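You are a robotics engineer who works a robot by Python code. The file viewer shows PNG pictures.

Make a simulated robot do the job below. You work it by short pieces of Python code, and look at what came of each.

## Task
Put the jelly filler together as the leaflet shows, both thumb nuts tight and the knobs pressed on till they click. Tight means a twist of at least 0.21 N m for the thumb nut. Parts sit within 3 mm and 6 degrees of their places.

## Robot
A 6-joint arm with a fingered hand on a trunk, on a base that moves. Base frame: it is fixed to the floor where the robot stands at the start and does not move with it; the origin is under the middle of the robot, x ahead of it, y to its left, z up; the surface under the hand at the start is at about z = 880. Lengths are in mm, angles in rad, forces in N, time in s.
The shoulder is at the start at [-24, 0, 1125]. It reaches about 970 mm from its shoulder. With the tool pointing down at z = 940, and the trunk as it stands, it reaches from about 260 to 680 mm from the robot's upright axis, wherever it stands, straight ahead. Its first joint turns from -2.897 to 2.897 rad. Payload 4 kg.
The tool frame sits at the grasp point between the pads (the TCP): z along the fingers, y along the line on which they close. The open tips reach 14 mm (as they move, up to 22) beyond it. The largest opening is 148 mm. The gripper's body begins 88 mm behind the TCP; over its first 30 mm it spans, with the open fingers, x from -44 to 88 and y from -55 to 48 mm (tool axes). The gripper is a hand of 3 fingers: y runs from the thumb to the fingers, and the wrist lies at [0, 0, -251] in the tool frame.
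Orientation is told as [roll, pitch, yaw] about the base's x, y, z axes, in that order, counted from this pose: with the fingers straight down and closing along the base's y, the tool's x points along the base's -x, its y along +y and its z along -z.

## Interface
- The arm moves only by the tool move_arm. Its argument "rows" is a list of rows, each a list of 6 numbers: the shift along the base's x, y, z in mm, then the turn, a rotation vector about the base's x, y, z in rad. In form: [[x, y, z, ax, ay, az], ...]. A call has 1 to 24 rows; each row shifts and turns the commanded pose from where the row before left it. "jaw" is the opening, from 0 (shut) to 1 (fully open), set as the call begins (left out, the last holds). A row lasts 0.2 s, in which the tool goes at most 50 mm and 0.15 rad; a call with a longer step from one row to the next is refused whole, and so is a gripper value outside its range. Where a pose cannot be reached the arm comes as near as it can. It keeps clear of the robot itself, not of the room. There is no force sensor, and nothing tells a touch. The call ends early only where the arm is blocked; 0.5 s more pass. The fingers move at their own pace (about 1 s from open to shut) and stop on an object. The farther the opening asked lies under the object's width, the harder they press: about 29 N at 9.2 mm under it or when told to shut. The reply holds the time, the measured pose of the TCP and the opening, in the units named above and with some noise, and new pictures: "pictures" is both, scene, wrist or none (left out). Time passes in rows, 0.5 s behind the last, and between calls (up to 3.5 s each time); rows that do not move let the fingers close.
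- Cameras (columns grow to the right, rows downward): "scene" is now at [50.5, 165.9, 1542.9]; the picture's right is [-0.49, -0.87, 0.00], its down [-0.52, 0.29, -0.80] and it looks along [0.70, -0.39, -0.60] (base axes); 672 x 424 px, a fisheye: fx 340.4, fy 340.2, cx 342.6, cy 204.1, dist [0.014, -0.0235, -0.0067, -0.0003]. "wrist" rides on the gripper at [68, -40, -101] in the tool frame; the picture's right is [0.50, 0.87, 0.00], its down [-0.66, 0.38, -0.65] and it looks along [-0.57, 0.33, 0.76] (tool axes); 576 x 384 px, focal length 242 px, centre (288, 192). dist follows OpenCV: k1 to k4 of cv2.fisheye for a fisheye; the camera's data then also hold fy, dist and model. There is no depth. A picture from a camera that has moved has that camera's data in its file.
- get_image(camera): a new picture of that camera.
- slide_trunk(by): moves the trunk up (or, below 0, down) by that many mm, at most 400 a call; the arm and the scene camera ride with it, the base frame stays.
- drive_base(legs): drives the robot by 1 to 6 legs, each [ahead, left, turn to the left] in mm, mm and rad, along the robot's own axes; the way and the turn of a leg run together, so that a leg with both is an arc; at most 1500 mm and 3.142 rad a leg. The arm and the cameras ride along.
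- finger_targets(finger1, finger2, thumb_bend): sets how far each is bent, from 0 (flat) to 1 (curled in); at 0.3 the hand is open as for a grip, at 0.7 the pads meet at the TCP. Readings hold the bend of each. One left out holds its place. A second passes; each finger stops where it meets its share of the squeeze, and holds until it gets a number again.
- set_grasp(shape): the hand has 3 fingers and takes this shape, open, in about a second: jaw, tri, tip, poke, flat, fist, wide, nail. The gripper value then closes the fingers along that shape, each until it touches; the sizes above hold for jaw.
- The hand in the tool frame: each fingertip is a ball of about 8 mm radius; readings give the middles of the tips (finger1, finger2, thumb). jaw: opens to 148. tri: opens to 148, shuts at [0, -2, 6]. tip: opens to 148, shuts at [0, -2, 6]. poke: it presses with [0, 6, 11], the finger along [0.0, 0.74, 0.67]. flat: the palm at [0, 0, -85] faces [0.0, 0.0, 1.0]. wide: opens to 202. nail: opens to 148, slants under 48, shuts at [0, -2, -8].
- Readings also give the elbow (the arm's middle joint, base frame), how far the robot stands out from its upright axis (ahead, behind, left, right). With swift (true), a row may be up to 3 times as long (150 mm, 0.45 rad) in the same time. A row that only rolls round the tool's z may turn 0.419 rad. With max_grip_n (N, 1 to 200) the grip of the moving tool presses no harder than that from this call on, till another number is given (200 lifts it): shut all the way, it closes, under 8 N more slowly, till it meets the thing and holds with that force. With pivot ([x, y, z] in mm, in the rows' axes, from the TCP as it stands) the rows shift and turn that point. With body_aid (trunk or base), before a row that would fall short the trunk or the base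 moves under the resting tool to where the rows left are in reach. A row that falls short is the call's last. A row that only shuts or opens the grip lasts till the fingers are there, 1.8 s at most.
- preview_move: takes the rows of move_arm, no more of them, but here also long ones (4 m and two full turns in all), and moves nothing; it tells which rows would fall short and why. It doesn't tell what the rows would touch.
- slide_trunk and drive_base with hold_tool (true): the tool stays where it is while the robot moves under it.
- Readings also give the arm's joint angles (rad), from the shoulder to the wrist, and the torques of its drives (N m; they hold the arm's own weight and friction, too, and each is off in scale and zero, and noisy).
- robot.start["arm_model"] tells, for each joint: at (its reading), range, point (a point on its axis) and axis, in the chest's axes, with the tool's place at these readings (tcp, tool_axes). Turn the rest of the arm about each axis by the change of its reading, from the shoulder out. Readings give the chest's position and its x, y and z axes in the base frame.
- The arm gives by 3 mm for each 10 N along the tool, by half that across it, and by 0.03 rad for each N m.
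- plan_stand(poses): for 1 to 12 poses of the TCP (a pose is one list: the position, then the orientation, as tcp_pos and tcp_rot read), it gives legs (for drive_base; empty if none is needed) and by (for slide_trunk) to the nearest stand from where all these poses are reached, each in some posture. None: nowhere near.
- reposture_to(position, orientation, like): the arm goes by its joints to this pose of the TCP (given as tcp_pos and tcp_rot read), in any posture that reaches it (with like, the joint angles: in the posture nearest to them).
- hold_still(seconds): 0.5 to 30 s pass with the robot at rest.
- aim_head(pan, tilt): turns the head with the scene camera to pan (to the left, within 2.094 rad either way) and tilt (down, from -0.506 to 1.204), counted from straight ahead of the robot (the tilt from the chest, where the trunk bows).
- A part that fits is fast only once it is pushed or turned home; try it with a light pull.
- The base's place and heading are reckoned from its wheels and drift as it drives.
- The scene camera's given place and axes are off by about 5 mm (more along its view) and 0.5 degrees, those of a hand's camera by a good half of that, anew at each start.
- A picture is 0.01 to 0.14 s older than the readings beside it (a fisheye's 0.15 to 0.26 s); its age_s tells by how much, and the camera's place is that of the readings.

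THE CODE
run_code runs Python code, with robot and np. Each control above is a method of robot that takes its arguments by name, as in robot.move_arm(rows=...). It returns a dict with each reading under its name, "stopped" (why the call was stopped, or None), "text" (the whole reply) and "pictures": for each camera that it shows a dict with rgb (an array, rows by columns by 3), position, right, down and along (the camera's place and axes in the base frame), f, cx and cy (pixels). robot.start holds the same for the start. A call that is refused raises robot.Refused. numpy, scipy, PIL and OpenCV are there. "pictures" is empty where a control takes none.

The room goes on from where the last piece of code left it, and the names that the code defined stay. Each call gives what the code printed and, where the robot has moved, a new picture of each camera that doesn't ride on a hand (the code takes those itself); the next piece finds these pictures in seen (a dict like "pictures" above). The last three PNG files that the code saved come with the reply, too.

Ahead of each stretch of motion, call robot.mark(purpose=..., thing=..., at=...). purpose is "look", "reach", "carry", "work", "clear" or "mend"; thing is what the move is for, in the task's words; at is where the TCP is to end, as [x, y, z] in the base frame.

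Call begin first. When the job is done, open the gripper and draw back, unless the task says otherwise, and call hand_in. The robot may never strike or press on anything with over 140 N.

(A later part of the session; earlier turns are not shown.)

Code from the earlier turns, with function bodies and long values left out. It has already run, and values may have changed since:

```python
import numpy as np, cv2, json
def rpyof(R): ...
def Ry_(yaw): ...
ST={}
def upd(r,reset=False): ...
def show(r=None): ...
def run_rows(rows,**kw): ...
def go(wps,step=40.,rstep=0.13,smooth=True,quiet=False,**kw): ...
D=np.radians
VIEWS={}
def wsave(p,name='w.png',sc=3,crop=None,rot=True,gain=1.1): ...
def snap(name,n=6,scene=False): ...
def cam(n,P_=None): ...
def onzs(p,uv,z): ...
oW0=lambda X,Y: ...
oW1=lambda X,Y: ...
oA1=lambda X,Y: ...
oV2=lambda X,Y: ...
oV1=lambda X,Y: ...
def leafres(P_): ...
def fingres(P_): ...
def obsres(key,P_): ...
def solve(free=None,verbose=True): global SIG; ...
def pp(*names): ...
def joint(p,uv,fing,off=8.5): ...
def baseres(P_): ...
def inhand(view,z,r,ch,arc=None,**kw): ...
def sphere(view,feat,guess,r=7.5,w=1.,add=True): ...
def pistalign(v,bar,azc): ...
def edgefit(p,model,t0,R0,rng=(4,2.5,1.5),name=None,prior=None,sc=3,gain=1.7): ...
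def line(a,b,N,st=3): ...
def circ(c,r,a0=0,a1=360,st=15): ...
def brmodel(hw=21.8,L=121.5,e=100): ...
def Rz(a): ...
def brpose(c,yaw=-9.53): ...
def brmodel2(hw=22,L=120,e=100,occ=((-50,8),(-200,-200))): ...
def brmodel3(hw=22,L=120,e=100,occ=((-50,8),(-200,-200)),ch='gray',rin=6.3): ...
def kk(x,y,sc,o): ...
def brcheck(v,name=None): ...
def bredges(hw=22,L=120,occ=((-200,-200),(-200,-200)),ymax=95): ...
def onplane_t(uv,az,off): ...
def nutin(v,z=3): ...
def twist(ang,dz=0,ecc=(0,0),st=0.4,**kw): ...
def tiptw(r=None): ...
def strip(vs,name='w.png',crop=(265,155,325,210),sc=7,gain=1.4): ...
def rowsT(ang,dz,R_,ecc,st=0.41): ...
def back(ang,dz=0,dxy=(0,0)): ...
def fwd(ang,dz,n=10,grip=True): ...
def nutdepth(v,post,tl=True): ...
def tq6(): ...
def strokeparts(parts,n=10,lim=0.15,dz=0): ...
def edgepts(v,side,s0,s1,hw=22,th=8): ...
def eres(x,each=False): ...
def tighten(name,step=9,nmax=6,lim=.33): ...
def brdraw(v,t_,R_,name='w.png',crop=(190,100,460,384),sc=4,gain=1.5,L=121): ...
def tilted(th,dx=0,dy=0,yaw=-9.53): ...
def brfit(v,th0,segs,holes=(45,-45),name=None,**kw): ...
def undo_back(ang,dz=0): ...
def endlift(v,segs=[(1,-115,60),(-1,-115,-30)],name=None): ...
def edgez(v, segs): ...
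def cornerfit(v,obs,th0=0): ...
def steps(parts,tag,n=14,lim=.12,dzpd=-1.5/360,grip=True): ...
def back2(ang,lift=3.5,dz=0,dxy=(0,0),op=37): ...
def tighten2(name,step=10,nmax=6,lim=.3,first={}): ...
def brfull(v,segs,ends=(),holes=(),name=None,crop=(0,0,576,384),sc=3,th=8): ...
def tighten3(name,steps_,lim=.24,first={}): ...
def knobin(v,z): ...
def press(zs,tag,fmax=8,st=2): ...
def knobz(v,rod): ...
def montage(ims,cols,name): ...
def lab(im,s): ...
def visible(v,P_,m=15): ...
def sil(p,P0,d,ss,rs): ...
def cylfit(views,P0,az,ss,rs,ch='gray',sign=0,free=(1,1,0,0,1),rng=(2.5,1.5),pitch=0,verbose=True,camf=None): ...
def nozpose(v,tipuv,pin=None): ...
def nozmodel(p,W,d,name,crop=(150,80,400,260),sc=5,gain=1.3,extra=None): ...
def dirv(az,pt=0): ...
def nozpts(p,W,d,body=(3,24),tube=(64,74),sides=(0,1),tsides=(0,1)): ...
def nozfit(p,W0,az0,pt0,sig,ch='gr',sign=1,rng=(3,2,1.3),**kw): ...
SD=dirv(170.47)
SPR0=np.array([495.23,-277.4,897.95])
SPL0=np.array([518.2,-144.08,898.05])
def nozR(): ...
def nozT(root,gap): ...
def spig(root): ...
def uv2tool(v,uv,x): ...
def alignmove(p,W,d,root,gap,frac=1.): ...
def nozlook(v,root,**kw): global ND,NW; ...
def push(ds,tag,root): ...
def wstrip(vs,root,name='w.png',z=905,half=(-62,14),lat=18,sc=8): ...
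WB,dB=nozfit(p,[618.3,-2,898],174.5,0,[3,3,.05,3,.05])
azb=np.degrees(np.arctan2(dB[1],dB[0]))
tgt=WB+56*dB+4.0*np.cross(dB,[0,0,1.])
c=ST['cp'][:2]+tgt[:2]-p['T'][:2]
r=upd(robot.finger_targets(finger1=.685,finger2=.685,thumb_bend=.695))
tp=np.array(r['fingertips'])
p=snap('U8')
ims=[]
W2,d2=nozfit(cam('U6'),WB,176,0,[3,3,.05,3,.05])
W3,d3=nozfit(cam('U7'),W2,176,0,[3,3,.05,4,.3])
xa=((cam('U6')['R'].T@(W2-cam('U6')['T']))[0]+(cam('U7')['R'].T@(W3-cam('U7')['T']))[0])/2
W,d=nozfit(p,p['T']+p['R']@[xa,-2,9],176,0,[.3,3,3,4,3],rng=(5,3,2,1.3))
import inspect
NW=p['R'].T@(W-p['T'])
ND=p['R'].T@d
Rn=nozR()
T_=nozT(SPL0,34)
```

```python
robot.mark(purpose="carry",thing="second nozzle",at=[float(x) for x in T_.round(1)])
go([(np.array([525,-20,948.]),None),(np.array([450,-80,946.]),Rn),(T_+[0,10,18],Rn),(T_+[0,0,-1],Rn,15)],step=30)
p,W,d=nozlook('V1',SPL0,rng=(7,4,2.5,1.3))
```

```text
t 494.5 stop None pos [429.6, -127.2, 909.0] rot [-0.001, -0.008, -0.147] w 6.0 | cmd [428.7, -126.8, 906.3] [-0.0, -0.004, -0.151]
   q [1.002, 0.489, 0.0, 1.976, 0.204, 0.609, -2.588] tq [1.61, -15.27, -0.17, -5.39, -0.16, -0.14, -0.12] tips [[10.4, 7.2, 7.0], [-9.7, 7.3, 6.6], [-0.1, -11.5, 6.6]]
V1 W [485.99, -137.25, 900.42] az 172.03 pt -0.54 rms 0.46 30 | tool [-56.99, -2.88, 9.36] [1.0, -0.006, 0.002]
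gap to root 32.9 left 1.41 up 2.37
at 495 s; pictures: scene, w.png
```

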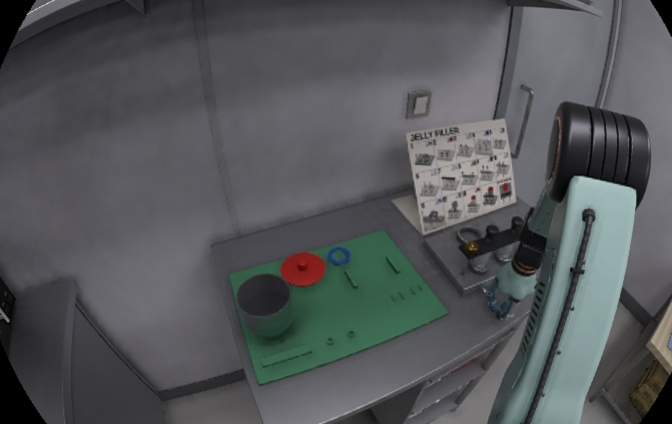

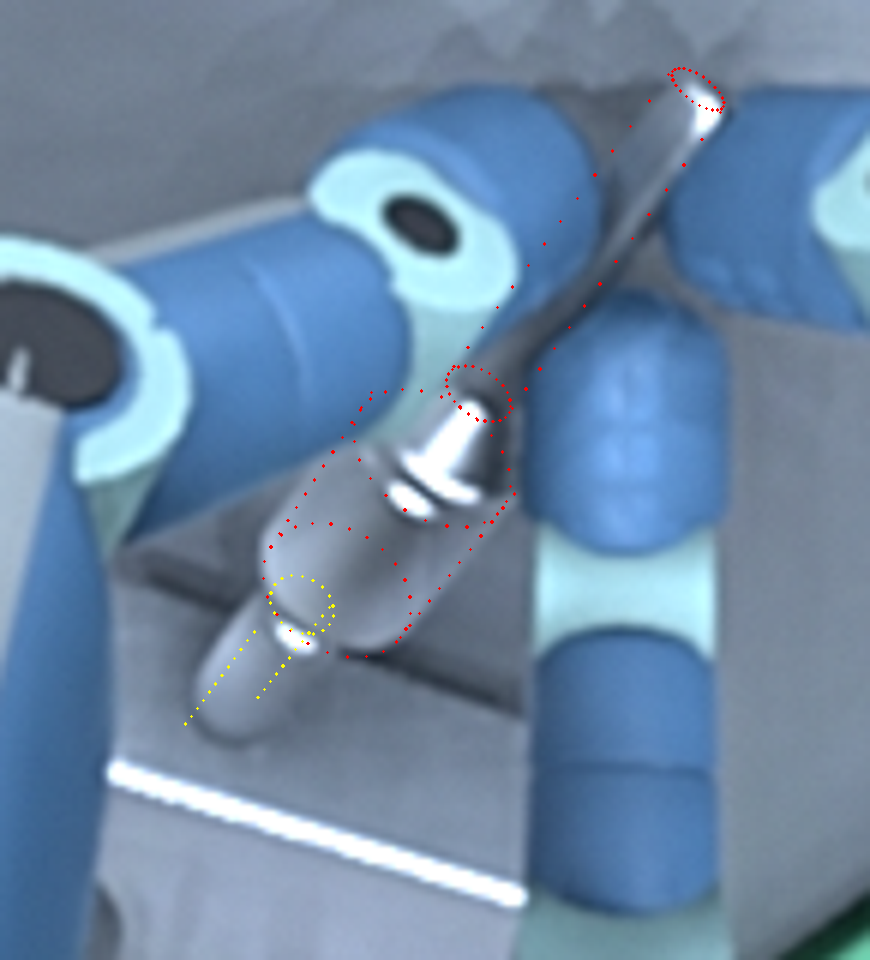

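```python
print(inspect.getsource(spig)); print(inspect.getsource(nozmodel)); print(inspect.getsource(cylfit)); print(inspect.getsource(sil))
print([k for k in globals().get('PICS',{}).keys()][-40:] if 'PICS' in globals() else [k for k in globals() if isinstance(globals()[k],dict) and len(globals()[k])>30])
wsave(p,'a.png',scale=8,crop=(195,205,285,285),gain=1.7)
```

```text
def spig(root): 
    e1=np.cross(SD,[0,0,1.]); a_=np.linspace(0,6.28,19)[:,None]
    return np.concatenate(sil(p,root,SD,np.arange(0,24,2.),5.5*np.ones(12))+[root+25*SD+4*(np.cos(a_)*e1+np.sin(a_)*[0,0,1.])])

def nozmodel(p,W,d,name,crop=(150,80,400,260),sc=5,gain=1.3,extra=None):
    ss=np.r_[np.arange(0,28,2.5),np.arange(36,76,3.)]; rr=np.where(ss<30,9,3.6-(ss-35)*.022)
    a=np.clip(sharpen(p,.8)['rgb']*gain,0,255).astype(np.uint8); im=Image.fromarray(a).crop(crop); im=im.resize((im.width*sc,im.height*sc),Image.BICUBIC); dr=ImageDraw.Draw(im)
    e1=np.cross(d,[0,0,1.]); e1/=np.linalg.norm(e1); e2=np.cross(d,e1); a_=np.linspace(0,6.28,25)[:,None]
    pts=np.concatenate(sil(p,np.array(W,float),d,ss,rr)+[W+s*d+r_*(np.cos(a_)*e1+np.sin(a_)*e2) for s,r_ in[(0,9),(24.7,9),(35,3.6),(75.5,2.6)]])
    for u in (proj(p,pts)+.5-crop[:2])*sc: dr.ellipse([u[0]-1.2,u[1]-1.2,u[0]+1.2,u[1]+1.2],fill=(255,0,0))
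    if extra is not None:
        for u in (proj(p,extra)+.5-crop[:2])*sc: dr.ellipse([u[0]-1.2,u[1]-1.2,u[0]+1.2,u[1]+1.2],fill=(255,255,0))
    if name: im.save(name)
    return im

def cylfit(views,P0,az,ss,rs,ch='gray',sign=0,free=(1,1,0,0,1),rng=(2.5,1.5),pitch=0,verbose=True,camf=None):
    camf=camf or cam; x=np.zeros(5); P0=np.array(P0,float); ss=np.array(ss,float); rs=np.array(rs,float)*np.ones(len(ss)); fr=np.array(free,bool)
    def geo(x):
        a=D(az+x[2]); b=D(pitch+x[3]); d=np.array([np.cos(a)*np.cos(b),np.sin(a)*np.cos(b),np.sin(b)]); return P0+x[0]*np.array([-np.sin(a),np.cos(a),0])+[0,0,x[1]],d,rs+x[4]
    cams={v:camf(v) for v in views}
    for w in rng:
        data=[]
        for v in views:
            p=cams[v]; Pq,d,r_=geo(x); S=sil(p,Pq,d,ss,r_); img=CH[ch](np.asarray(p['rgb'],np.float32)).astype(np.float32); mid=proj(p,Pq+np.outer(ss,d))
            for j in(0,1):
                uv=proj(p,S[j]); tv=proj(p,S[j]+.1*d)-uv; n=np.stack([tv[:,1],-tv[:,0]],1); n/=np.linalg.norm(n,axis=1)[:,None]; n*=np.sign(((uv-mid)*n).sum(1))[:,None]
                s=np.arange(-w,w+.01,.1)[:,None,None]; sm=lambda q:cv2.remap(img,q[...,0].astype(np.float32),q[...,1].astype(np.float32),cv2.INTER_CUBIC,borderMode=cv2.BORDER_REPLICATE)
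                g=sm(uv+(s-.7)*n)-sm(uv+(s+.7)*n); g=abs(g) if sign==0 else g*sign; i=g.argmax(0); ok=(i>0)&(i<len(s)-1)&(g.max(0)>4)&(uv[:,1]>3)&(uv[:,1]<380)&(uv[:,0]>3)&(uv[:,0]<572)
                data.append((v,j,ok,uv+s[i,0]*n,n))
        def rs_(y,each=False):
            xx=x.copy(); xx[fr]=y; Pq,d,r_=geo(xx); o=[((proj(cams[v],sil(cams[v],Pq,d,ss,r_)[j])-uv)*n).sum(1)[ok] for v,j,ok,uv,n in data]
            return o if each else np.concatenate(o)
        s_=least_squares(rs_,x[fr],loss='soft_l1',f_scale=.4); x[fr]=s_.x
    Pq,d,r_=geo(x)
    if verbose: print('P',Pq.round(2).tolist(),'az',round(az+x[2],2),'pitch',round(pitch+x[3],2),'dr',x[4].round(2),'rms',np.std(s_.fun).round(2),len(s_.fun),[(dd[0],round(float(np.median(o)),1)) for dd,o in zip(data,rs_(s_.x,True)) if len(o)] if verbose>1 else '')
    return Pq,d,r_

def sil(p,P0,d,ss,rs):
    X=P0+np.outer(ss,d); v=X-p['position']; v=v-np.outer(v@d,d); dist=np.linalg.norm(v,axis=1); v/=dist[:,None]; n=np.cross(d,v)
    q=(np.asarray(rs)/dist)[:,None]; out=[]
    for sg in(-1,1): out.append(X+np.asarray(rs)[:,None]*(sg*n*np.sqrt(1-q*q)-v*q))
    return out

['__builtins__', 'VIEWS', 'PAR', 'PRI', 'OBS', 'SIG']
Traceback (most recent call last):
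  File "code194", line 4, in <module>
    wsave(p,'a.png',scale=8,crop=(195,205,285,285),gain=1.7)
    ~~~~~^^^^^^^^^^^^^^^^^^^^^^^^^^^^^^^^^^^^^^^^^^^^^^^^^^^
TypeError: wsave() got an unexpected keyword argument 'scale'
at 495 s; pictures: none, as the robot has not moved
```

```python
NW=p['R'].T@(W-p['T']); ND=p['R'].T@d
c,Rn=alignmove(p,W,d,SPL0,30)
print(c,rpyof(Rn))
go([(c,Rn,5)])
p,W,d=nozlook('V2',SPL0)
```

```text
[ 431.8 -127.1  904.4] [-0.   0.  -0.2]
t 495.2 stop None pos [434.3, -126.2, 905.8] rot [-0.004, 0.002, -0.178] w 6.0 | cmd [431.8, -127.1, 904.4] [-0.0, 0.005, -0.178]
   q [0.99, 0.497, 0.0, 1.969, 0.185, 0.611, -2.529] tq [1.98, -14.99, -0.33, -5.21, -0.06, -0.18, -0.1] tips [[10.4, 7.2, 7.0], [-10.2, 6.7, 5.7], [-0.1, -11.5, 6.6]]
V2 W [489.4, -138.34, 896.57] az 170.25 pt 0.49 rms 0.49 35 | tool [-56.97, -2.86, 9.67] [1.0, -0.008, -0.005]
gap to root 29.35 left 0.89 up -1.48
at 495 s; pictures: scene, w.png
```

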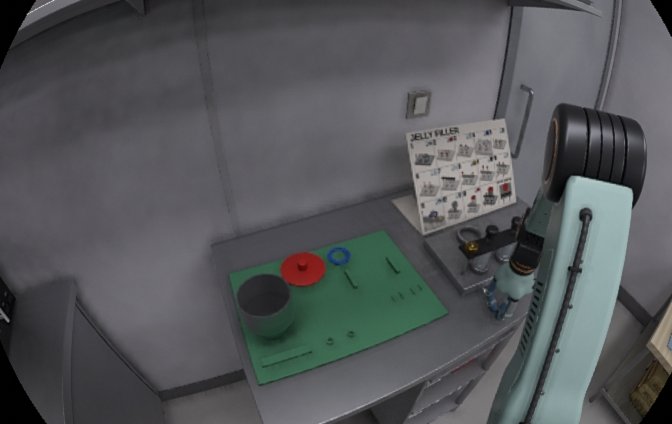

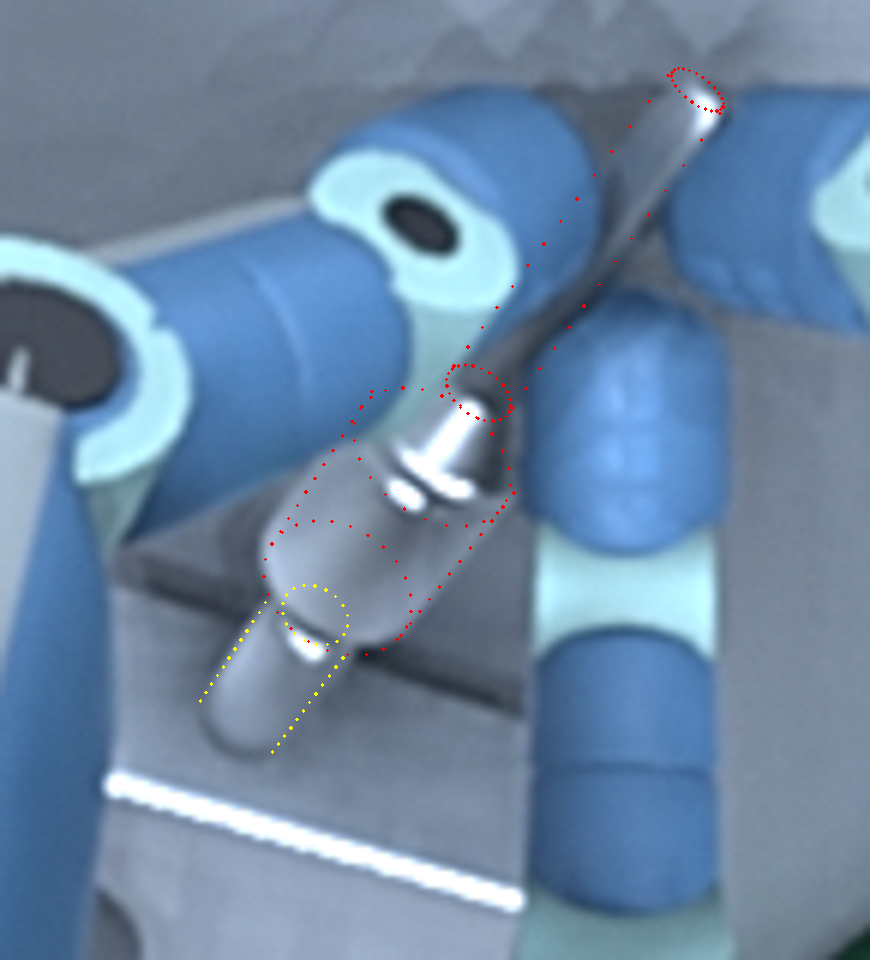

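```python
LEFT=np.cross(SD,[0,0,1.]); print(LEFT)
go([(ST['cp']-2.5*SD-0.8*LEFT+[0,0,1.3],None,3)])
p,W,d=nozlook('V3',SPL0)
```

```text
[ 0.2  1.  -0. ]
t 495.6 stop None pos [436.1, -127.2, 907.0] rot [-0.004, 0.001, -0.178] w 6.0 | cmd [434.1, -128.4, 905.7] [-0.0, 0.005, -0.178]
   q [0.988, 0.499, 0.0, 1.958, 0.185, 0.618, -2.525] tq [2.17, -15.92, -0.27, -4.7, -0.13, 0.02, -0.11] tips [[10.4, 7.2, 7.0], [-10.2, 6.7, 5.7], [-0.1, -11.5, 6.6]]
V3 W [490.83, -140.14, 897.21] az 169.98 pt -0.18 rms 0.6 37 | tool [-56.93, -2.76, 10.27] [1.0, -0.003, 0.004]
gap to root 27.64 left -0.65 up -0.84
at 496 s; pictures: scene, w.png
```

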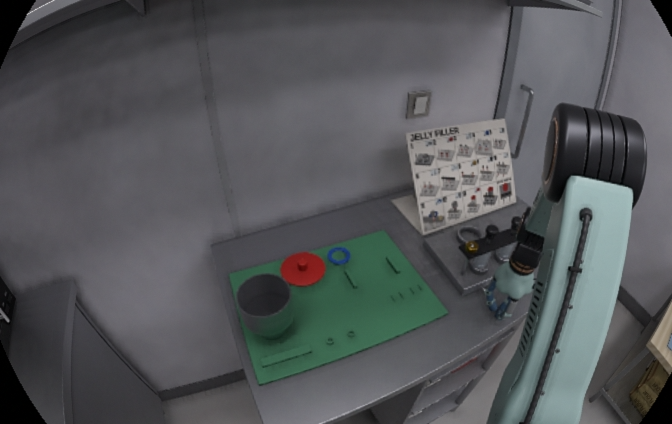

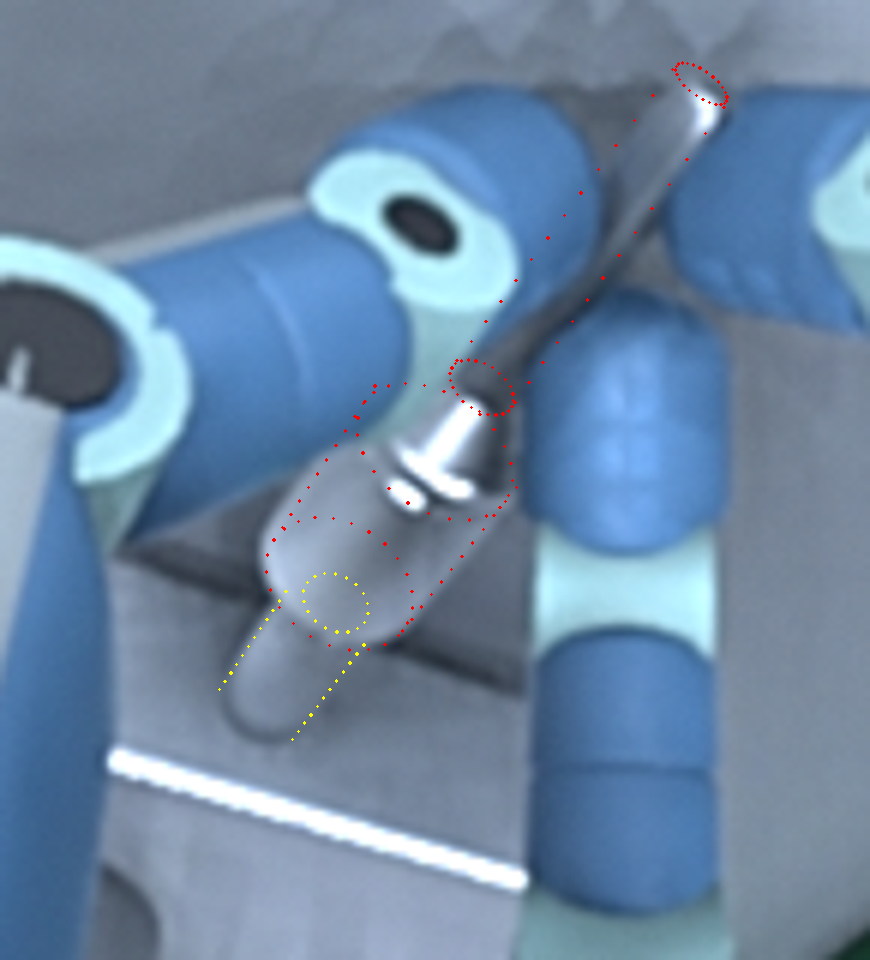

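```python
robot.mark(purpose="work",thing="second nozzle onto the left spigot",at=[float(x) for x in (ST['cp']-28*SD).round(1)])
go([(ST['cp']-11*SD+0.3*LEFT+[0,0,.2],None,2)],smooth=False)
p,W,d=nozlook('V4',SPL0)
```

```text
t 497.1 stop None pos [446.9, -128.3, 907.4] rot [-0.004, 0.002, -0.178] w 6.0 | cmd [445.0, -129.9, 905.9] [-0.0, 0.005, -0.178]
   q [0.969, 0.51, 0.0, 1.934, 0.178, 0.63, -2.501] tq [1.39, -15.6, 0.16, -5.53, -0.05, -0.17, -0.05] tips [[10.4, 7.2, 7.0], [-10.2, 6.7, 5.7], [-0.1, -11.5, 6.6]]
V4 W [501.98, -141.67, 896.73] az 169.09 pt -1.72 rms 0.61 34 | tool [-56.95, -3.14, 10.32] [0.999, 0.012, 0.033]
gap to root 16.39 left -0.31 up -1.32
at 497 s; pictures: scene, w.png
```

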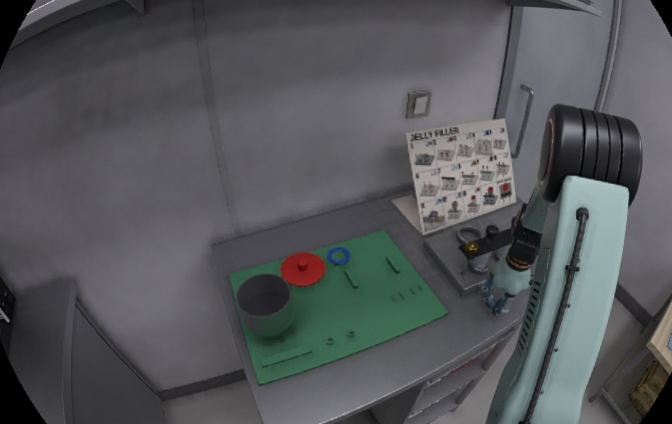

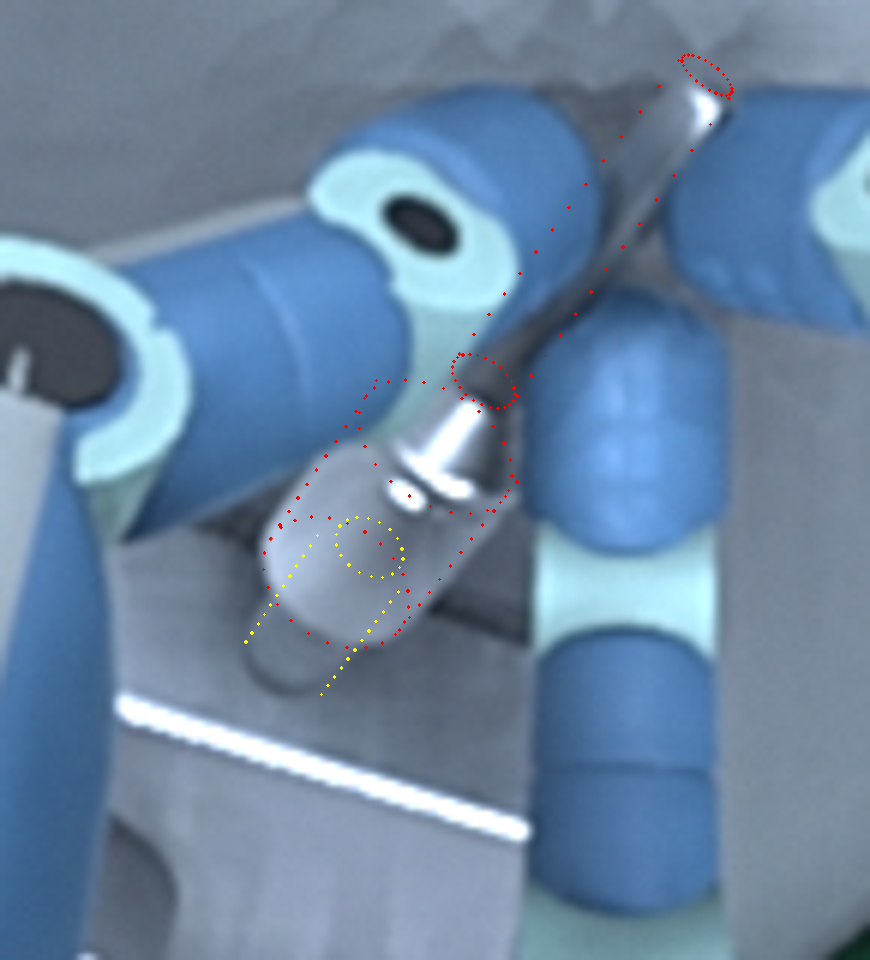

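```python
i=push([12,3,3,2],'V5',SPL0)
wstrip(['V4']+['V5_%d'%k for k in range(i+1)],SPL0)
```

```text
0 T [ 457.7 -130.2  907.8] gap by kinematics 5.0 lag -0.6 tq [1.29, -15.91, -0.04, -5.65, -0.02, -0.22, 0.0] [[10.4, 7.2, 7.0], [-10.2, 6.7, 5.7], [-0.1, -11.5, 6.6]]
1 T [ 462.  -131.6  907.6] gap by kinematics 0.6 lag -2.0 tq [1.78, -16.91, -0.24, -5.2, -0.02, -0.22, -0.07] [[9.4, 6.7, 5.6], [-10.2, 6.7, 5.7], [-0.1, -11.5, 6.6]]
2 T [ 463.  -131.1  906.7] gap by kinematics -0.3 lag 0.0 tq [0.88, -16.7, -0.15, -6.35, 0.06, -0.38, -0.01] [[9.4, 6.7, 5.6], [-10.2, 6.7, 5.7], [-0.1, -11.5, 6.6]]
3 T [ 464.3 -131.4  907. ] gap by kinematics -1.6 lag 0.7 tq [-0.66, -17.06, 0.01, -7.5, 0.52, -0.67, -0.06] [[9.4, 6.7, 5.6], [-8.5, 7.7, 6.1], [-0.1, -11.5, 6.6]]
at 500 s; pictures: scene, w.png
```

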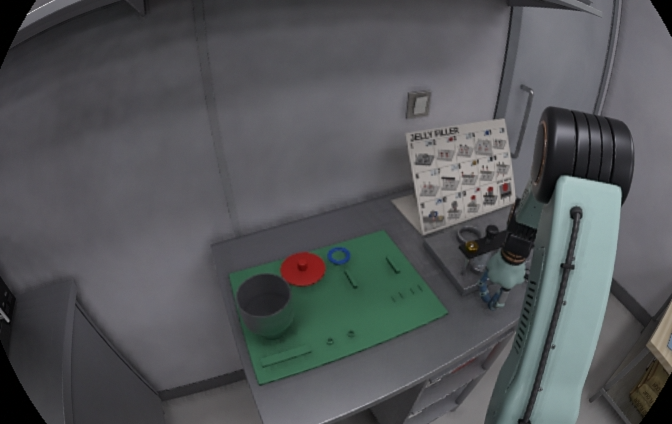

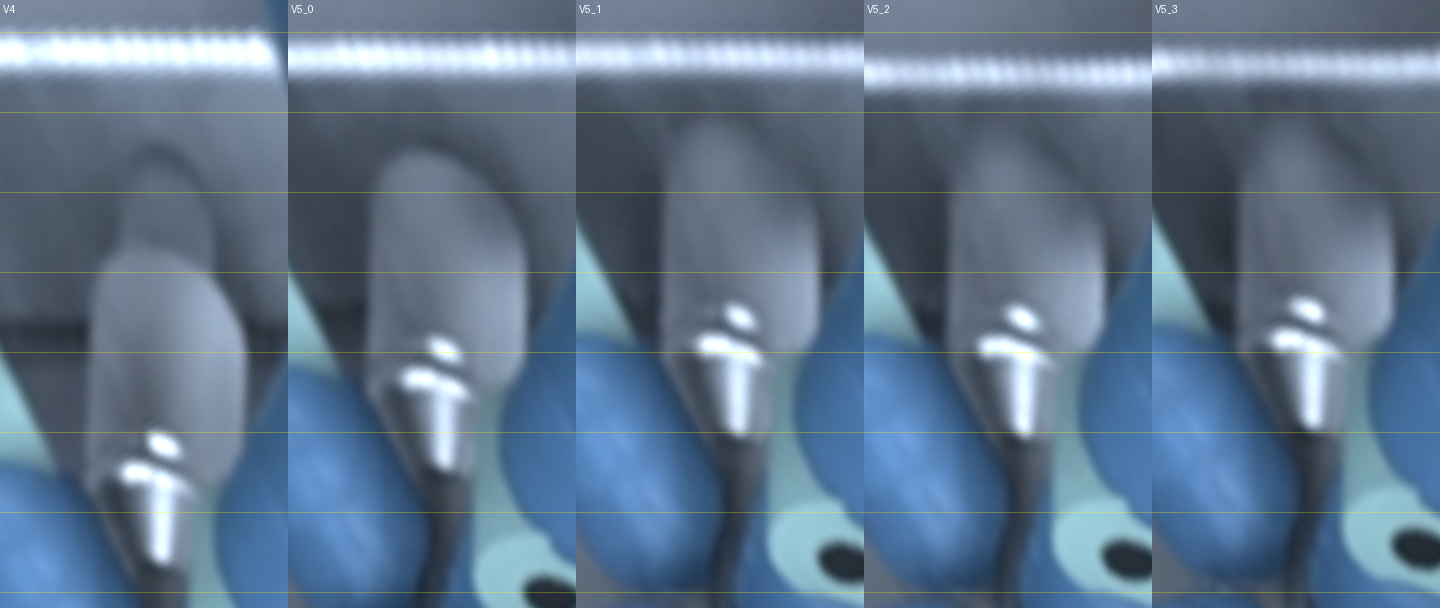

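```python
ks=list(VIEWS.keys()); print(ks[-50:])
```

```text
['S6', 'S7', 'T1', 'T2', 'T3', 'T4', 'T5', 'T6', 'T7', 'T8', 'T9', 'T10', 'T11', 'T12', 'T13', 'T14_0', 'T14_1', 'T14_2', 'T14_3', 'T15', 'T16', 'T17_0', 'T17_1', 'T17_2', 'T18_0', 'T18_1', 'T18_2', 'T19', 'T20', 'T21_0', 'T21_1', 'T21_2', 'T22_0', 'T22_1', 'T23_0', 'T24', 'U1', 'U2', 'U3', 'U4', 'U5', 'U6', 'U7', 'U8', 'V3', 'V4', 'V5_0', 'V5_1', 'V5_2', 'V5_3']
at 500 s; pictures: none, as the robot has not moved
```

```python
wstrip(['T14_3','T18_2','T20','T22_1','T23_0','T24'],SPR0,name='a.png',sc=7)
```

```text
at 500 s; pictures: a.png
```

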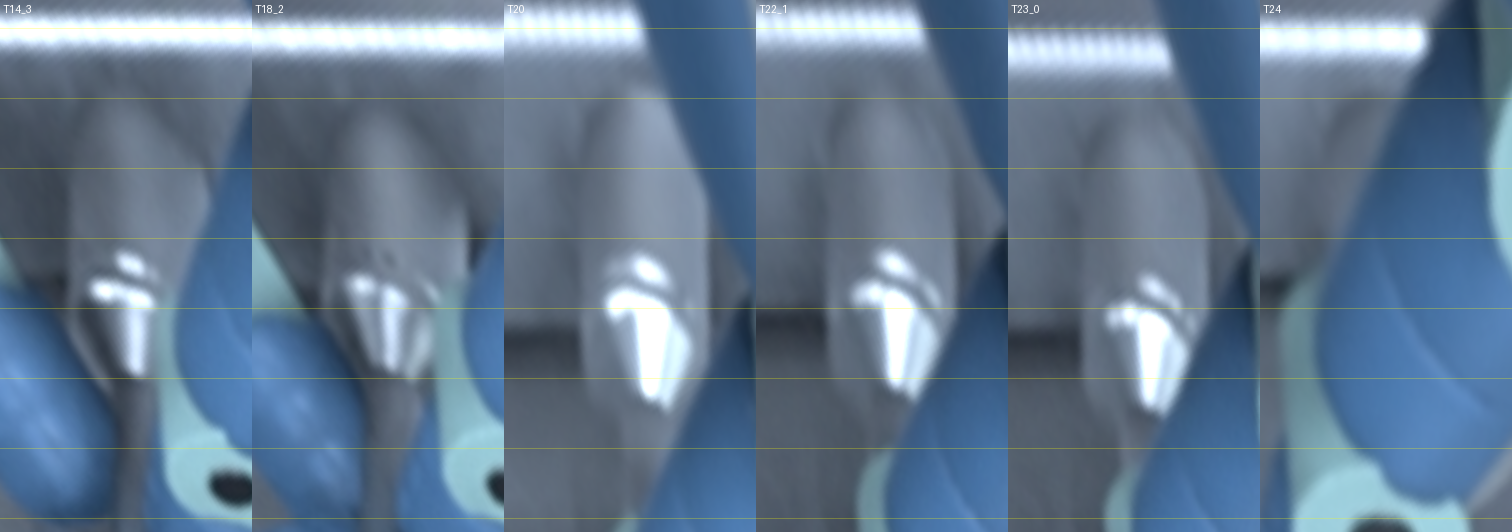

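```python
robot.mark(purpose="work",thing="light pull on the second nozzle",at=[float(x) for x in (ST['cp']+8*SD).round(1)])
i=push([-6,-2],'V6',SPL0)
wstrip(['V5_1','V5_3']+['V6_%d'%k for k in range(i+1)],SPL0)
```

```text
0 T [ 459.8 -131.3  907.5] gap by kinematics 2.8 lag -0.8 tq [1.73, -16.01, -0.12, -6.01, -0.12, 0.02, -0.04] [[9.4, 6.7, 5.6], [-8.5, 7.7, 6.1], [-0.1, -11.5, 6.6]]
1 T [ 458.4 -130.1  907.6] gap by kinematics 4.3 lag -1.3 tq [1.73, -16.51, -0.13, -5.18, -0.09, -0.16, -0.06] [[9.4, 6.7, 5.6], [-8.5, 7.7, 6.1], [-0.1, -11.5, 6.6]]
at 502 s; pictures: scene, w.png
```

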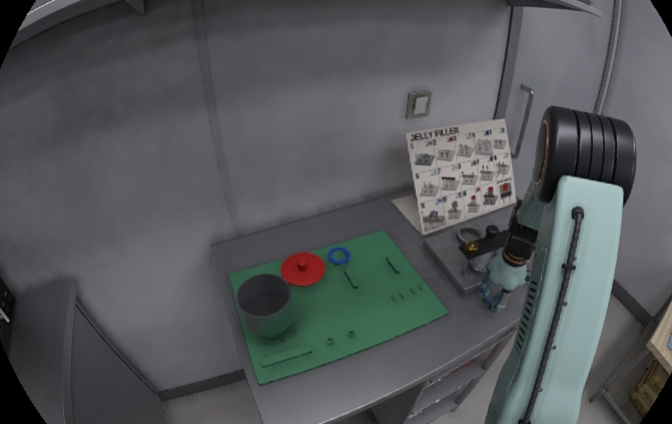

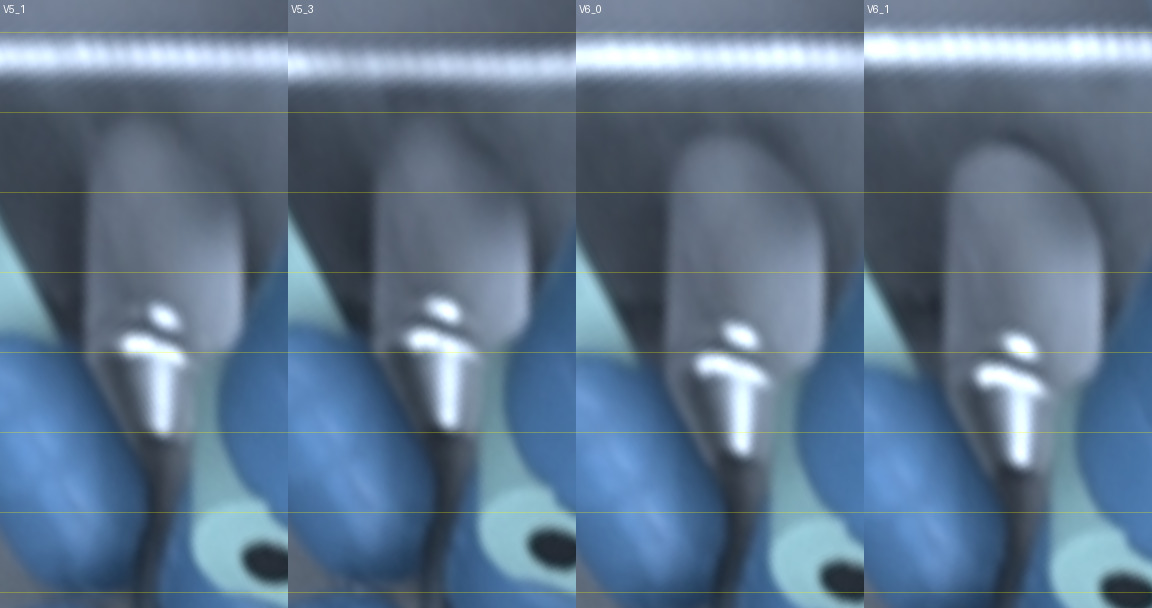

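```python
vs=['T14_1','T14_2','T14_3','T15','T16','T17_0','T17_1','T17_2','T18_0','T18_1','T18_2','T19']
wstrip(vs[:6],SPR0,name='a.png',sc=7); wstrip(vs[6:],SPR0,name='b.png',sc=7)
for v in vs+['T20','T21_0','T21_1','T21_2','T22_0','T22_1','T23_0']:
    q=cam(v); o=q['T']-SPR0; print(v,(o@SD).round(1),(o@LEFT).round(1),o[2].round(1), [k for k in q.keys()] if v=='T19' else '')
for v in ['V5_0','V5_1','V5_2','V5_3','V6_0','V6_1']:
    q=cam(v); o=q['T']-SPL0; print(v,(o@SD).round(1),(o@LEFT).round(1),o[2].round(1))
```

```text
T14_1 59.5 3.4 6.5 
T14_2 57.9 3.8 6.5 
T14_3 56.1 4.6 7.2 
T15 56.1 4.6 7.2 
T16 56.2 3.9 7.2 
T17_0 55.5 5.1 6.4 
T17_1 55.0 5.4 6.5 
T17_2 52.4 5.4 5.7 
T18_0 51.1 3.4 5.0 
T18_1 54.0 5.6 4.7 
T18_2 57.1 4.0 4.8 
T19 57.6 4.5 6.6 ['rgb', 'position', 'right', 'down', 'along', 'f', 'cx', 'cy', 'name', 'T', 'R']
T20 88.7 24.1 4.8 
T21_0 86.4 22.4 6.8 
T21_1 84.5 23.1 6.6 
T21_2 83.6 22.0 6.7 
T22_0 82.7 23.1 6.9 
T22_1 82.2 23.1 7.1 
T23_0 82.7 23.6 6.3 
V5_0 62.0 3.7 9.8
V5_1 57.5 3.0 9.5
V5_2 56.6 3.7 8.7
V5_3 55.3 3.5 8.9
V6_0 59.7 2.9 9.5
V6_1 61.3 3.9 9.6
at 502 s; pictures: a.png, b.png
```

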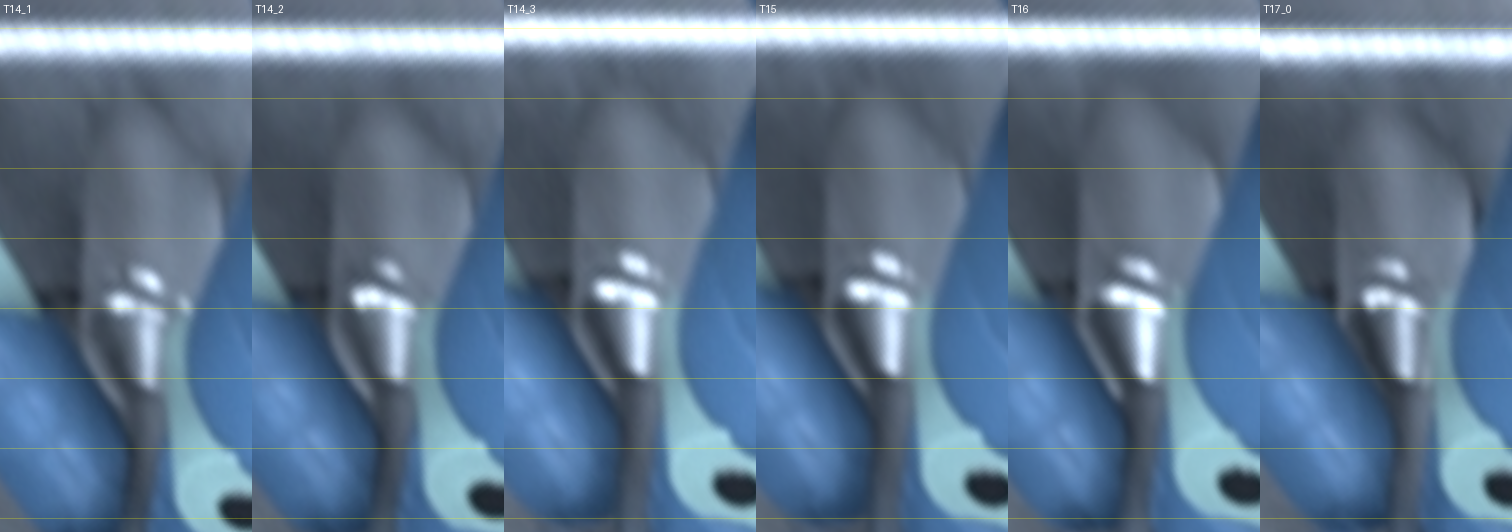

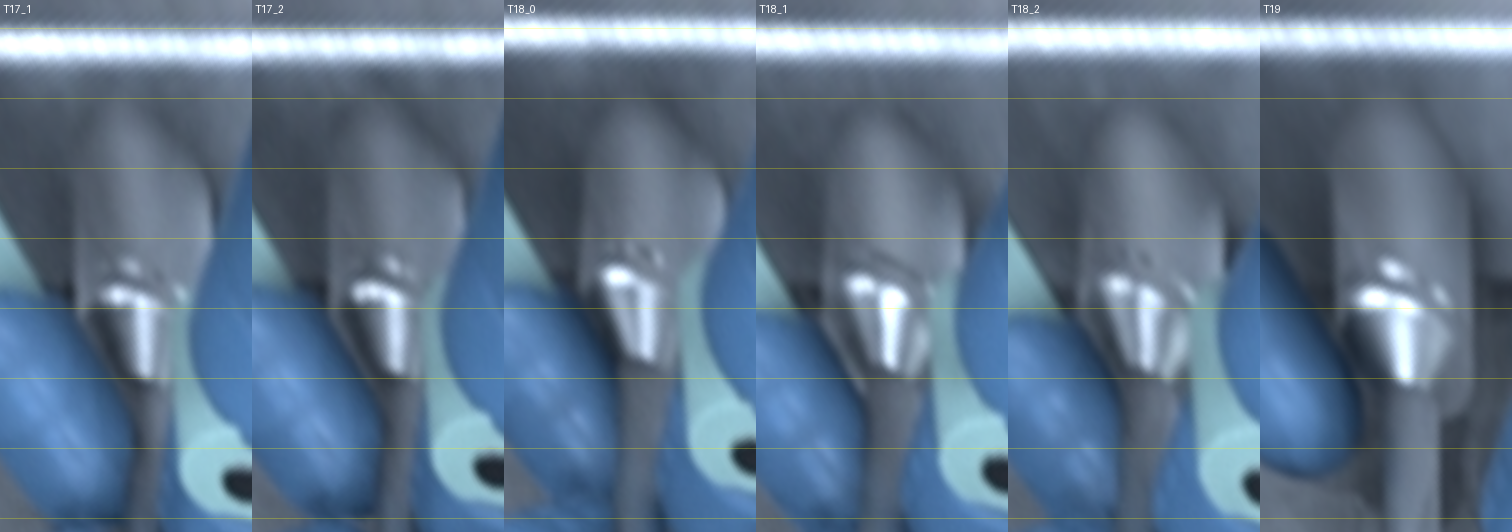

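```python
c0=ST['cp'].copy()
robot.mark(purpose="mend",thing="second nozzle: draw clear and press home again",at=[float(x) for x in (c0-10*SD).round(1)])
go([(c0+22*SD,None,6)],smooth=False)
p,W,d=nozlook('V7',SPL0)
```

```text
t 503.2 stop None pos [434.9, -126.7, 906.9] rot [-0.004, 0.001, -0.178] w 5.4 | cmd [435.1, -128.2, 905.9] [-0.0, 0.005, -0.178]
   q [0.988, 0.499, 0.0, 1.96, 0.185, 0.616, -2.525] tq [1.73, -16.03, 0.18, -5.2, -0.14, -0.06, -0.01] tips [[8.5, 6.2, 6.0], [-8.5, 7.7, 6.1], [-0.1, -11.5, 6.6]]
V7 W [490.94, -138.84, 896.55] az 170.75 pt 0.19 rms 0.65 37 | tool [-56.94, -2.36, 10.62] [1.0, -0.016, -0.001]
gap to root 27.75 left 0.66 up -1.5
at 503 s; pictures: scene, w.png
```

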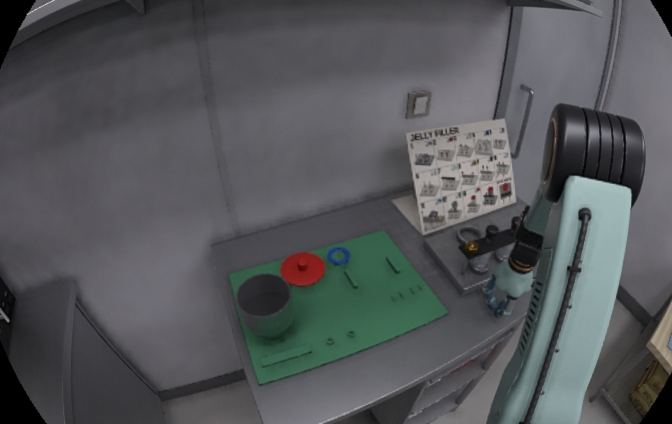

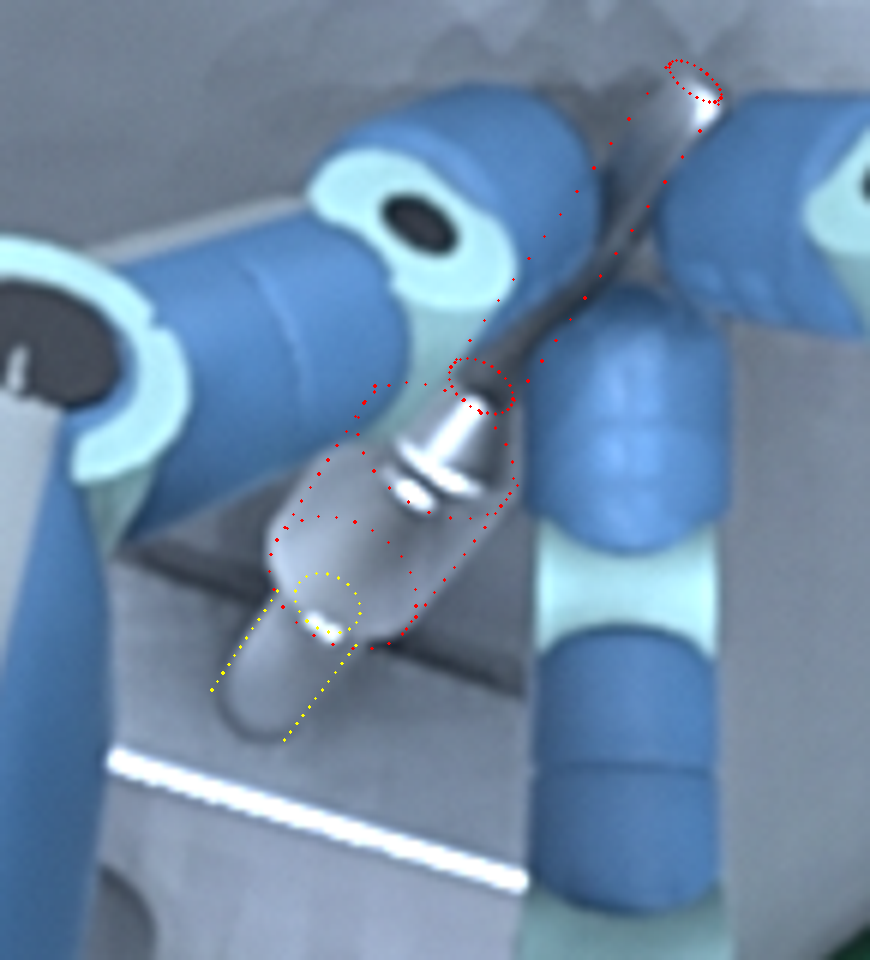

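```python
NW=p['R'].T@(W-p['T']); 
robot.mark(purpose="work",thing="second nozzle pressed home on the left spigot",at=[float(x) for x in (ST['cp']-34*SD).round(1)])
go([(ST['cp']-6*SD-0.6*LEFT+[0,0,.4],None,2),(ST['cp']-26*SD-0.3*LEFT+[0,0,.2],None,4)],smooth=False)
def push2(ds,tag,root):
    for i,s in enumerate(ds):
        go([(ST['cp']-s*SD,None,2.5)],smooth=False,quiet=True); r=ST['r']; p=snap('%s_%d'%(tag,i),n=3); lag=(p['T']-ST['cp'])@SD
        print(i,'T',p['T'].round(1),'s',((p['T']-root)@SD).round(1),'lag',lag.round(1),'tq',r['joint torques'],r['fingertips'])
        if lag>4.5: break
    return i
i=push2([6,2.5],'V8',SPL0)
wstrip(['V5_3']+['V8_%d'%k for k in range(i+1)],SPL0)
```

```text
t 505.5 stop None pos [462.4, -132.4, 906.4] rot [-0.004, 0.002, -0.178] w 5.2 | cmd [460.7, -132.8, 906.1] [-0.0, 0.005, -0.178]
   q [0.946, 0.529, 0.0, 1.888, 0.169, 0.653, -2.468] tq [1.87, -16.26, 0.0, -5.53, -0.04, -0.1, -0.05] tips [[9.2, 5.7, 6.0], [-8.5, 7.7, 6.1], [-0.1, -11.5, 6.6]]
0 T [ 464.7 -132.2  908.1] s 54.7 lag 2.2 tq [-1.07, -18.07, 0.23, -8.09, 0.76, -1.12, -0.08] [[10.4, 5.5, 6.2], [-8.0, 6.2, 5.9], [-0.1, -11.5, 6.6]]
1 T [ 469.  -133.6  909. ] s 50.2 lag 0.2 tq [-0.5, -16.07, 0.1, -6.69, 0.72, -0.86, -0.02] [[8.4, 5.8, 5.5], [-6.8, 4.5, 5.3], [0.8, -10.5, 5.2]]
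at 507 s; pictures: scene, w.png
```

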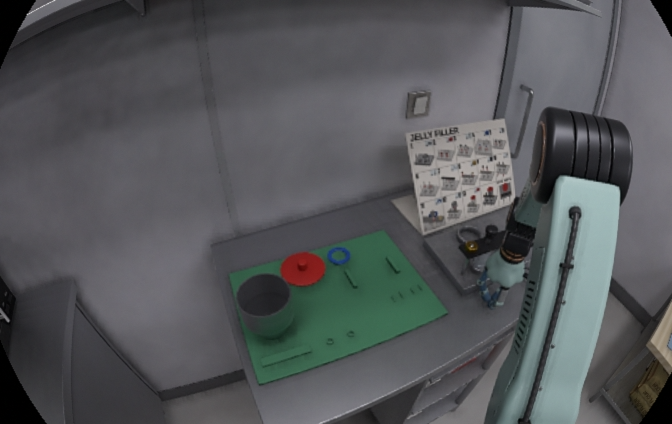

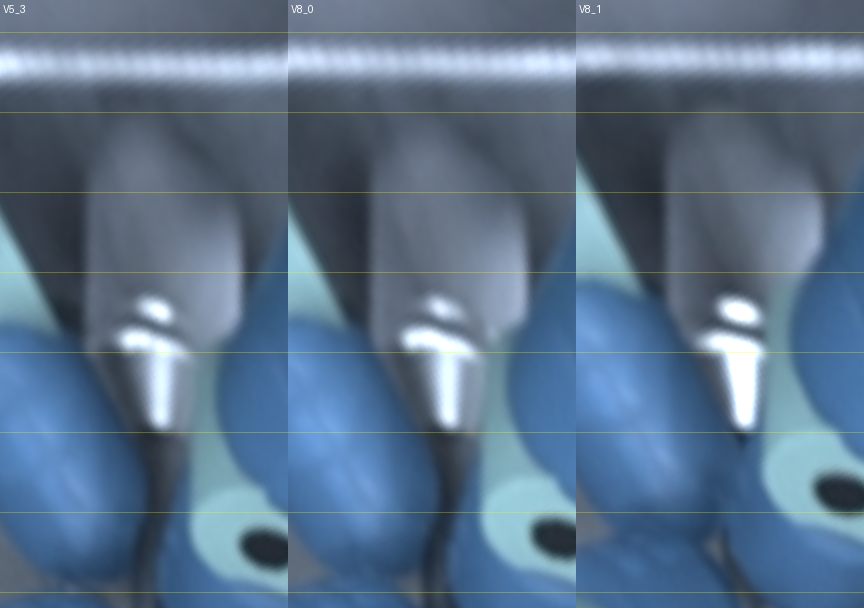

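```python
def npos(s,l,z,root=None):
    root=SPL0 if root is None else root
    return root+s*SD+l*LEFT+[0,0,z]
o=ST['cp']-SPL0; print(o@SD,o@LEFT,o[2])
tgt=npos(90,22,5)
robot.mark(purpose="reach",thing="tip of the second nozzle, to press it home",at=[float(x) for x in tgt.round(1)])
go([(ST['cp']+2*SD,None,1)],smooth=False,jaw=28/148,max_grip_n=200,quiet=True); show(ST['r'])
p=snap('V9',n=3)
go([(npos(90,4,7),None,12),(tgt,None,10)],smooth=False)
p=snap('V10'); 
th=p['T']+p['R']@np.array(ST['r']['fingertips'][2]); o=th-SPL0; print('thumb',o@SD,o@LEFT,o[2])
wstrip(['V8_1','V9','V10'],SPL0)
wsave(p,'a.png',3,(150,60,420,300),gain=1.5)
```

```text
50.051677860427915 1.586057633924688 8.072860945949856
t 507.8 stop None pos [468.8, -132.2, 907.2] rot [-0.004, 0.004, -0.178] w 27.8 | cmd [467.1, -133.9, 906.1] [-0.0, 0.005, -0.178]
   q [0.935, 0.536, 0.0, 1.871, 0.168, 0.661, -2.456] tq [2.39, -17.24, 0.09, -5.34, 0.07, -0.35, -0.1] tips [[18.7, 11.0, 6.0], [-15.5, 11.0, 4.3], [-0.3, -21.9, 6.4]]
t 509.4 stop None pos [436.2, -106.7, 904.1] rot [-0.005, 0.004, -0.178] w 28.8 | cmd [433.1, -107.5, 903.0] [-0.0, 0.005, -0.178]
   q [0.962, 0.471, 0.0, 2.023, 0.192, 0.578, -2.508] tq [1.33, -15.15, -0.06, -5.19, 0.0, -0.03, -0.03] tips [[19.3, 10.8, 5.6], [-19.6, 11.1, 5.8], [-0.3, -21.9, 6.4]]
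thumb 88.41525777476063 1.6562993045254117 -0.20403230015233476
at 509 s; pictures: scene, w.png, a.png
```

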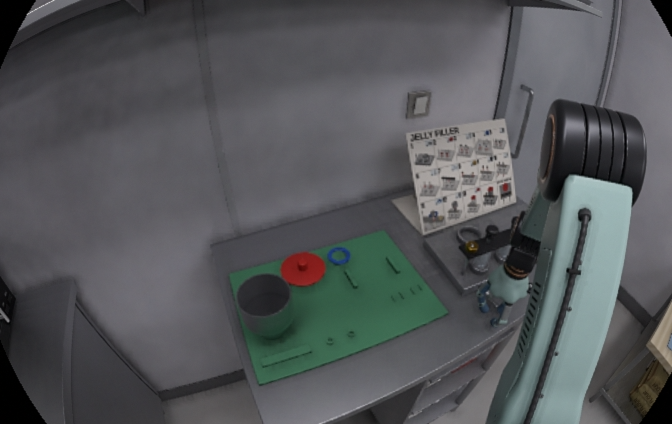

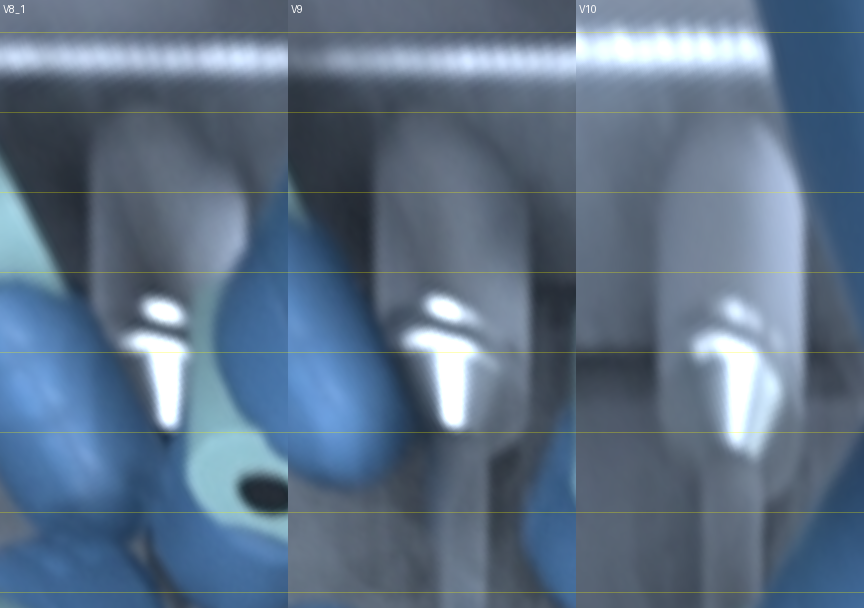

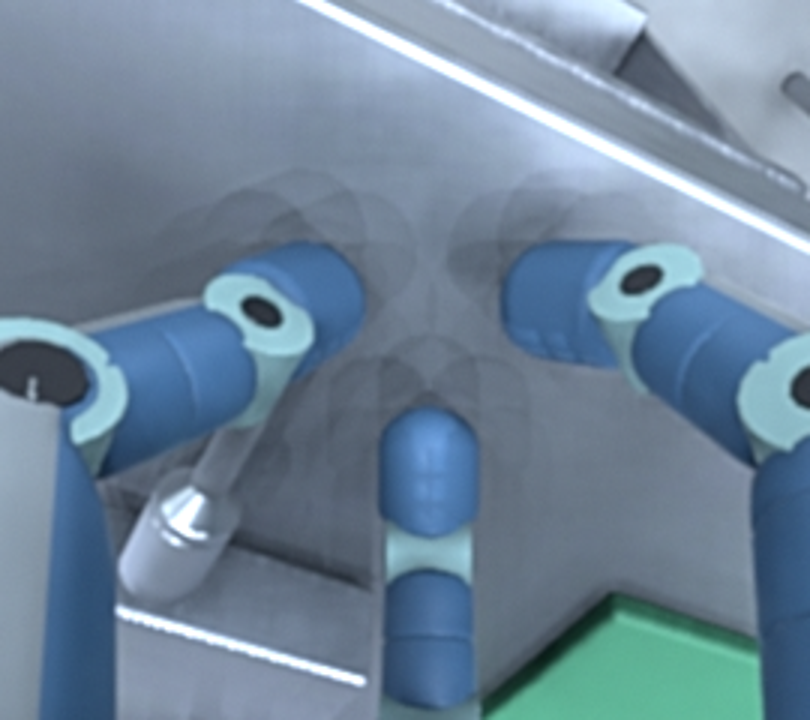

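```python
robot.mark(purpose="work",thing="second nozzle pressed home",at=[float(x) for x in npos(76,21,5).round(1)])
go([(npos(85,20.8,5),None,3)],smooth=False,quiet=True)
def push3(ds,tag,root,lm=5.5):
    for i,s in enumerate(ds):
        go([(ST['cp']-s*SD,None,2.5)],smooth=False,quiet=True); r=ST['r']; p=snap('%s_%d'%(tag,i),n=3); lag=(p['T']-ST['cp'])@SD
        th=p['T']+p['R']@np.array(r['fingertips'][2]); o=th-root
        print(i,'thumb',(o@SD).round(1),(o@LEFT).round(1),o[2].round(1),'lag',lag.round(1),'tq',r['joint torques'],r['fingertips'][2])
        if lag>lm: break
    return i
i=push3([6,3],'V11',SPL0)
wstrip(['V10']+['V11_%d'%k for k in range(i+1)],SPL0)
```

```text
0 thumb 81.3 1.1 1.4 lag 2.2 tq [-1.3, -16.09, -0.45, -7.52, 0.59, -1.31, -0.2] [-0.3, -21.9, 6.4]
1 thumb 80.3 1.5 1.2 lag 4.1 tq [-3.54, -17.14, -0.24, -9.98, 1.26, -2.1, -0.38] [-0.3, -21.9, 6.4]
at 512 s; pictures: scene, w.png
```

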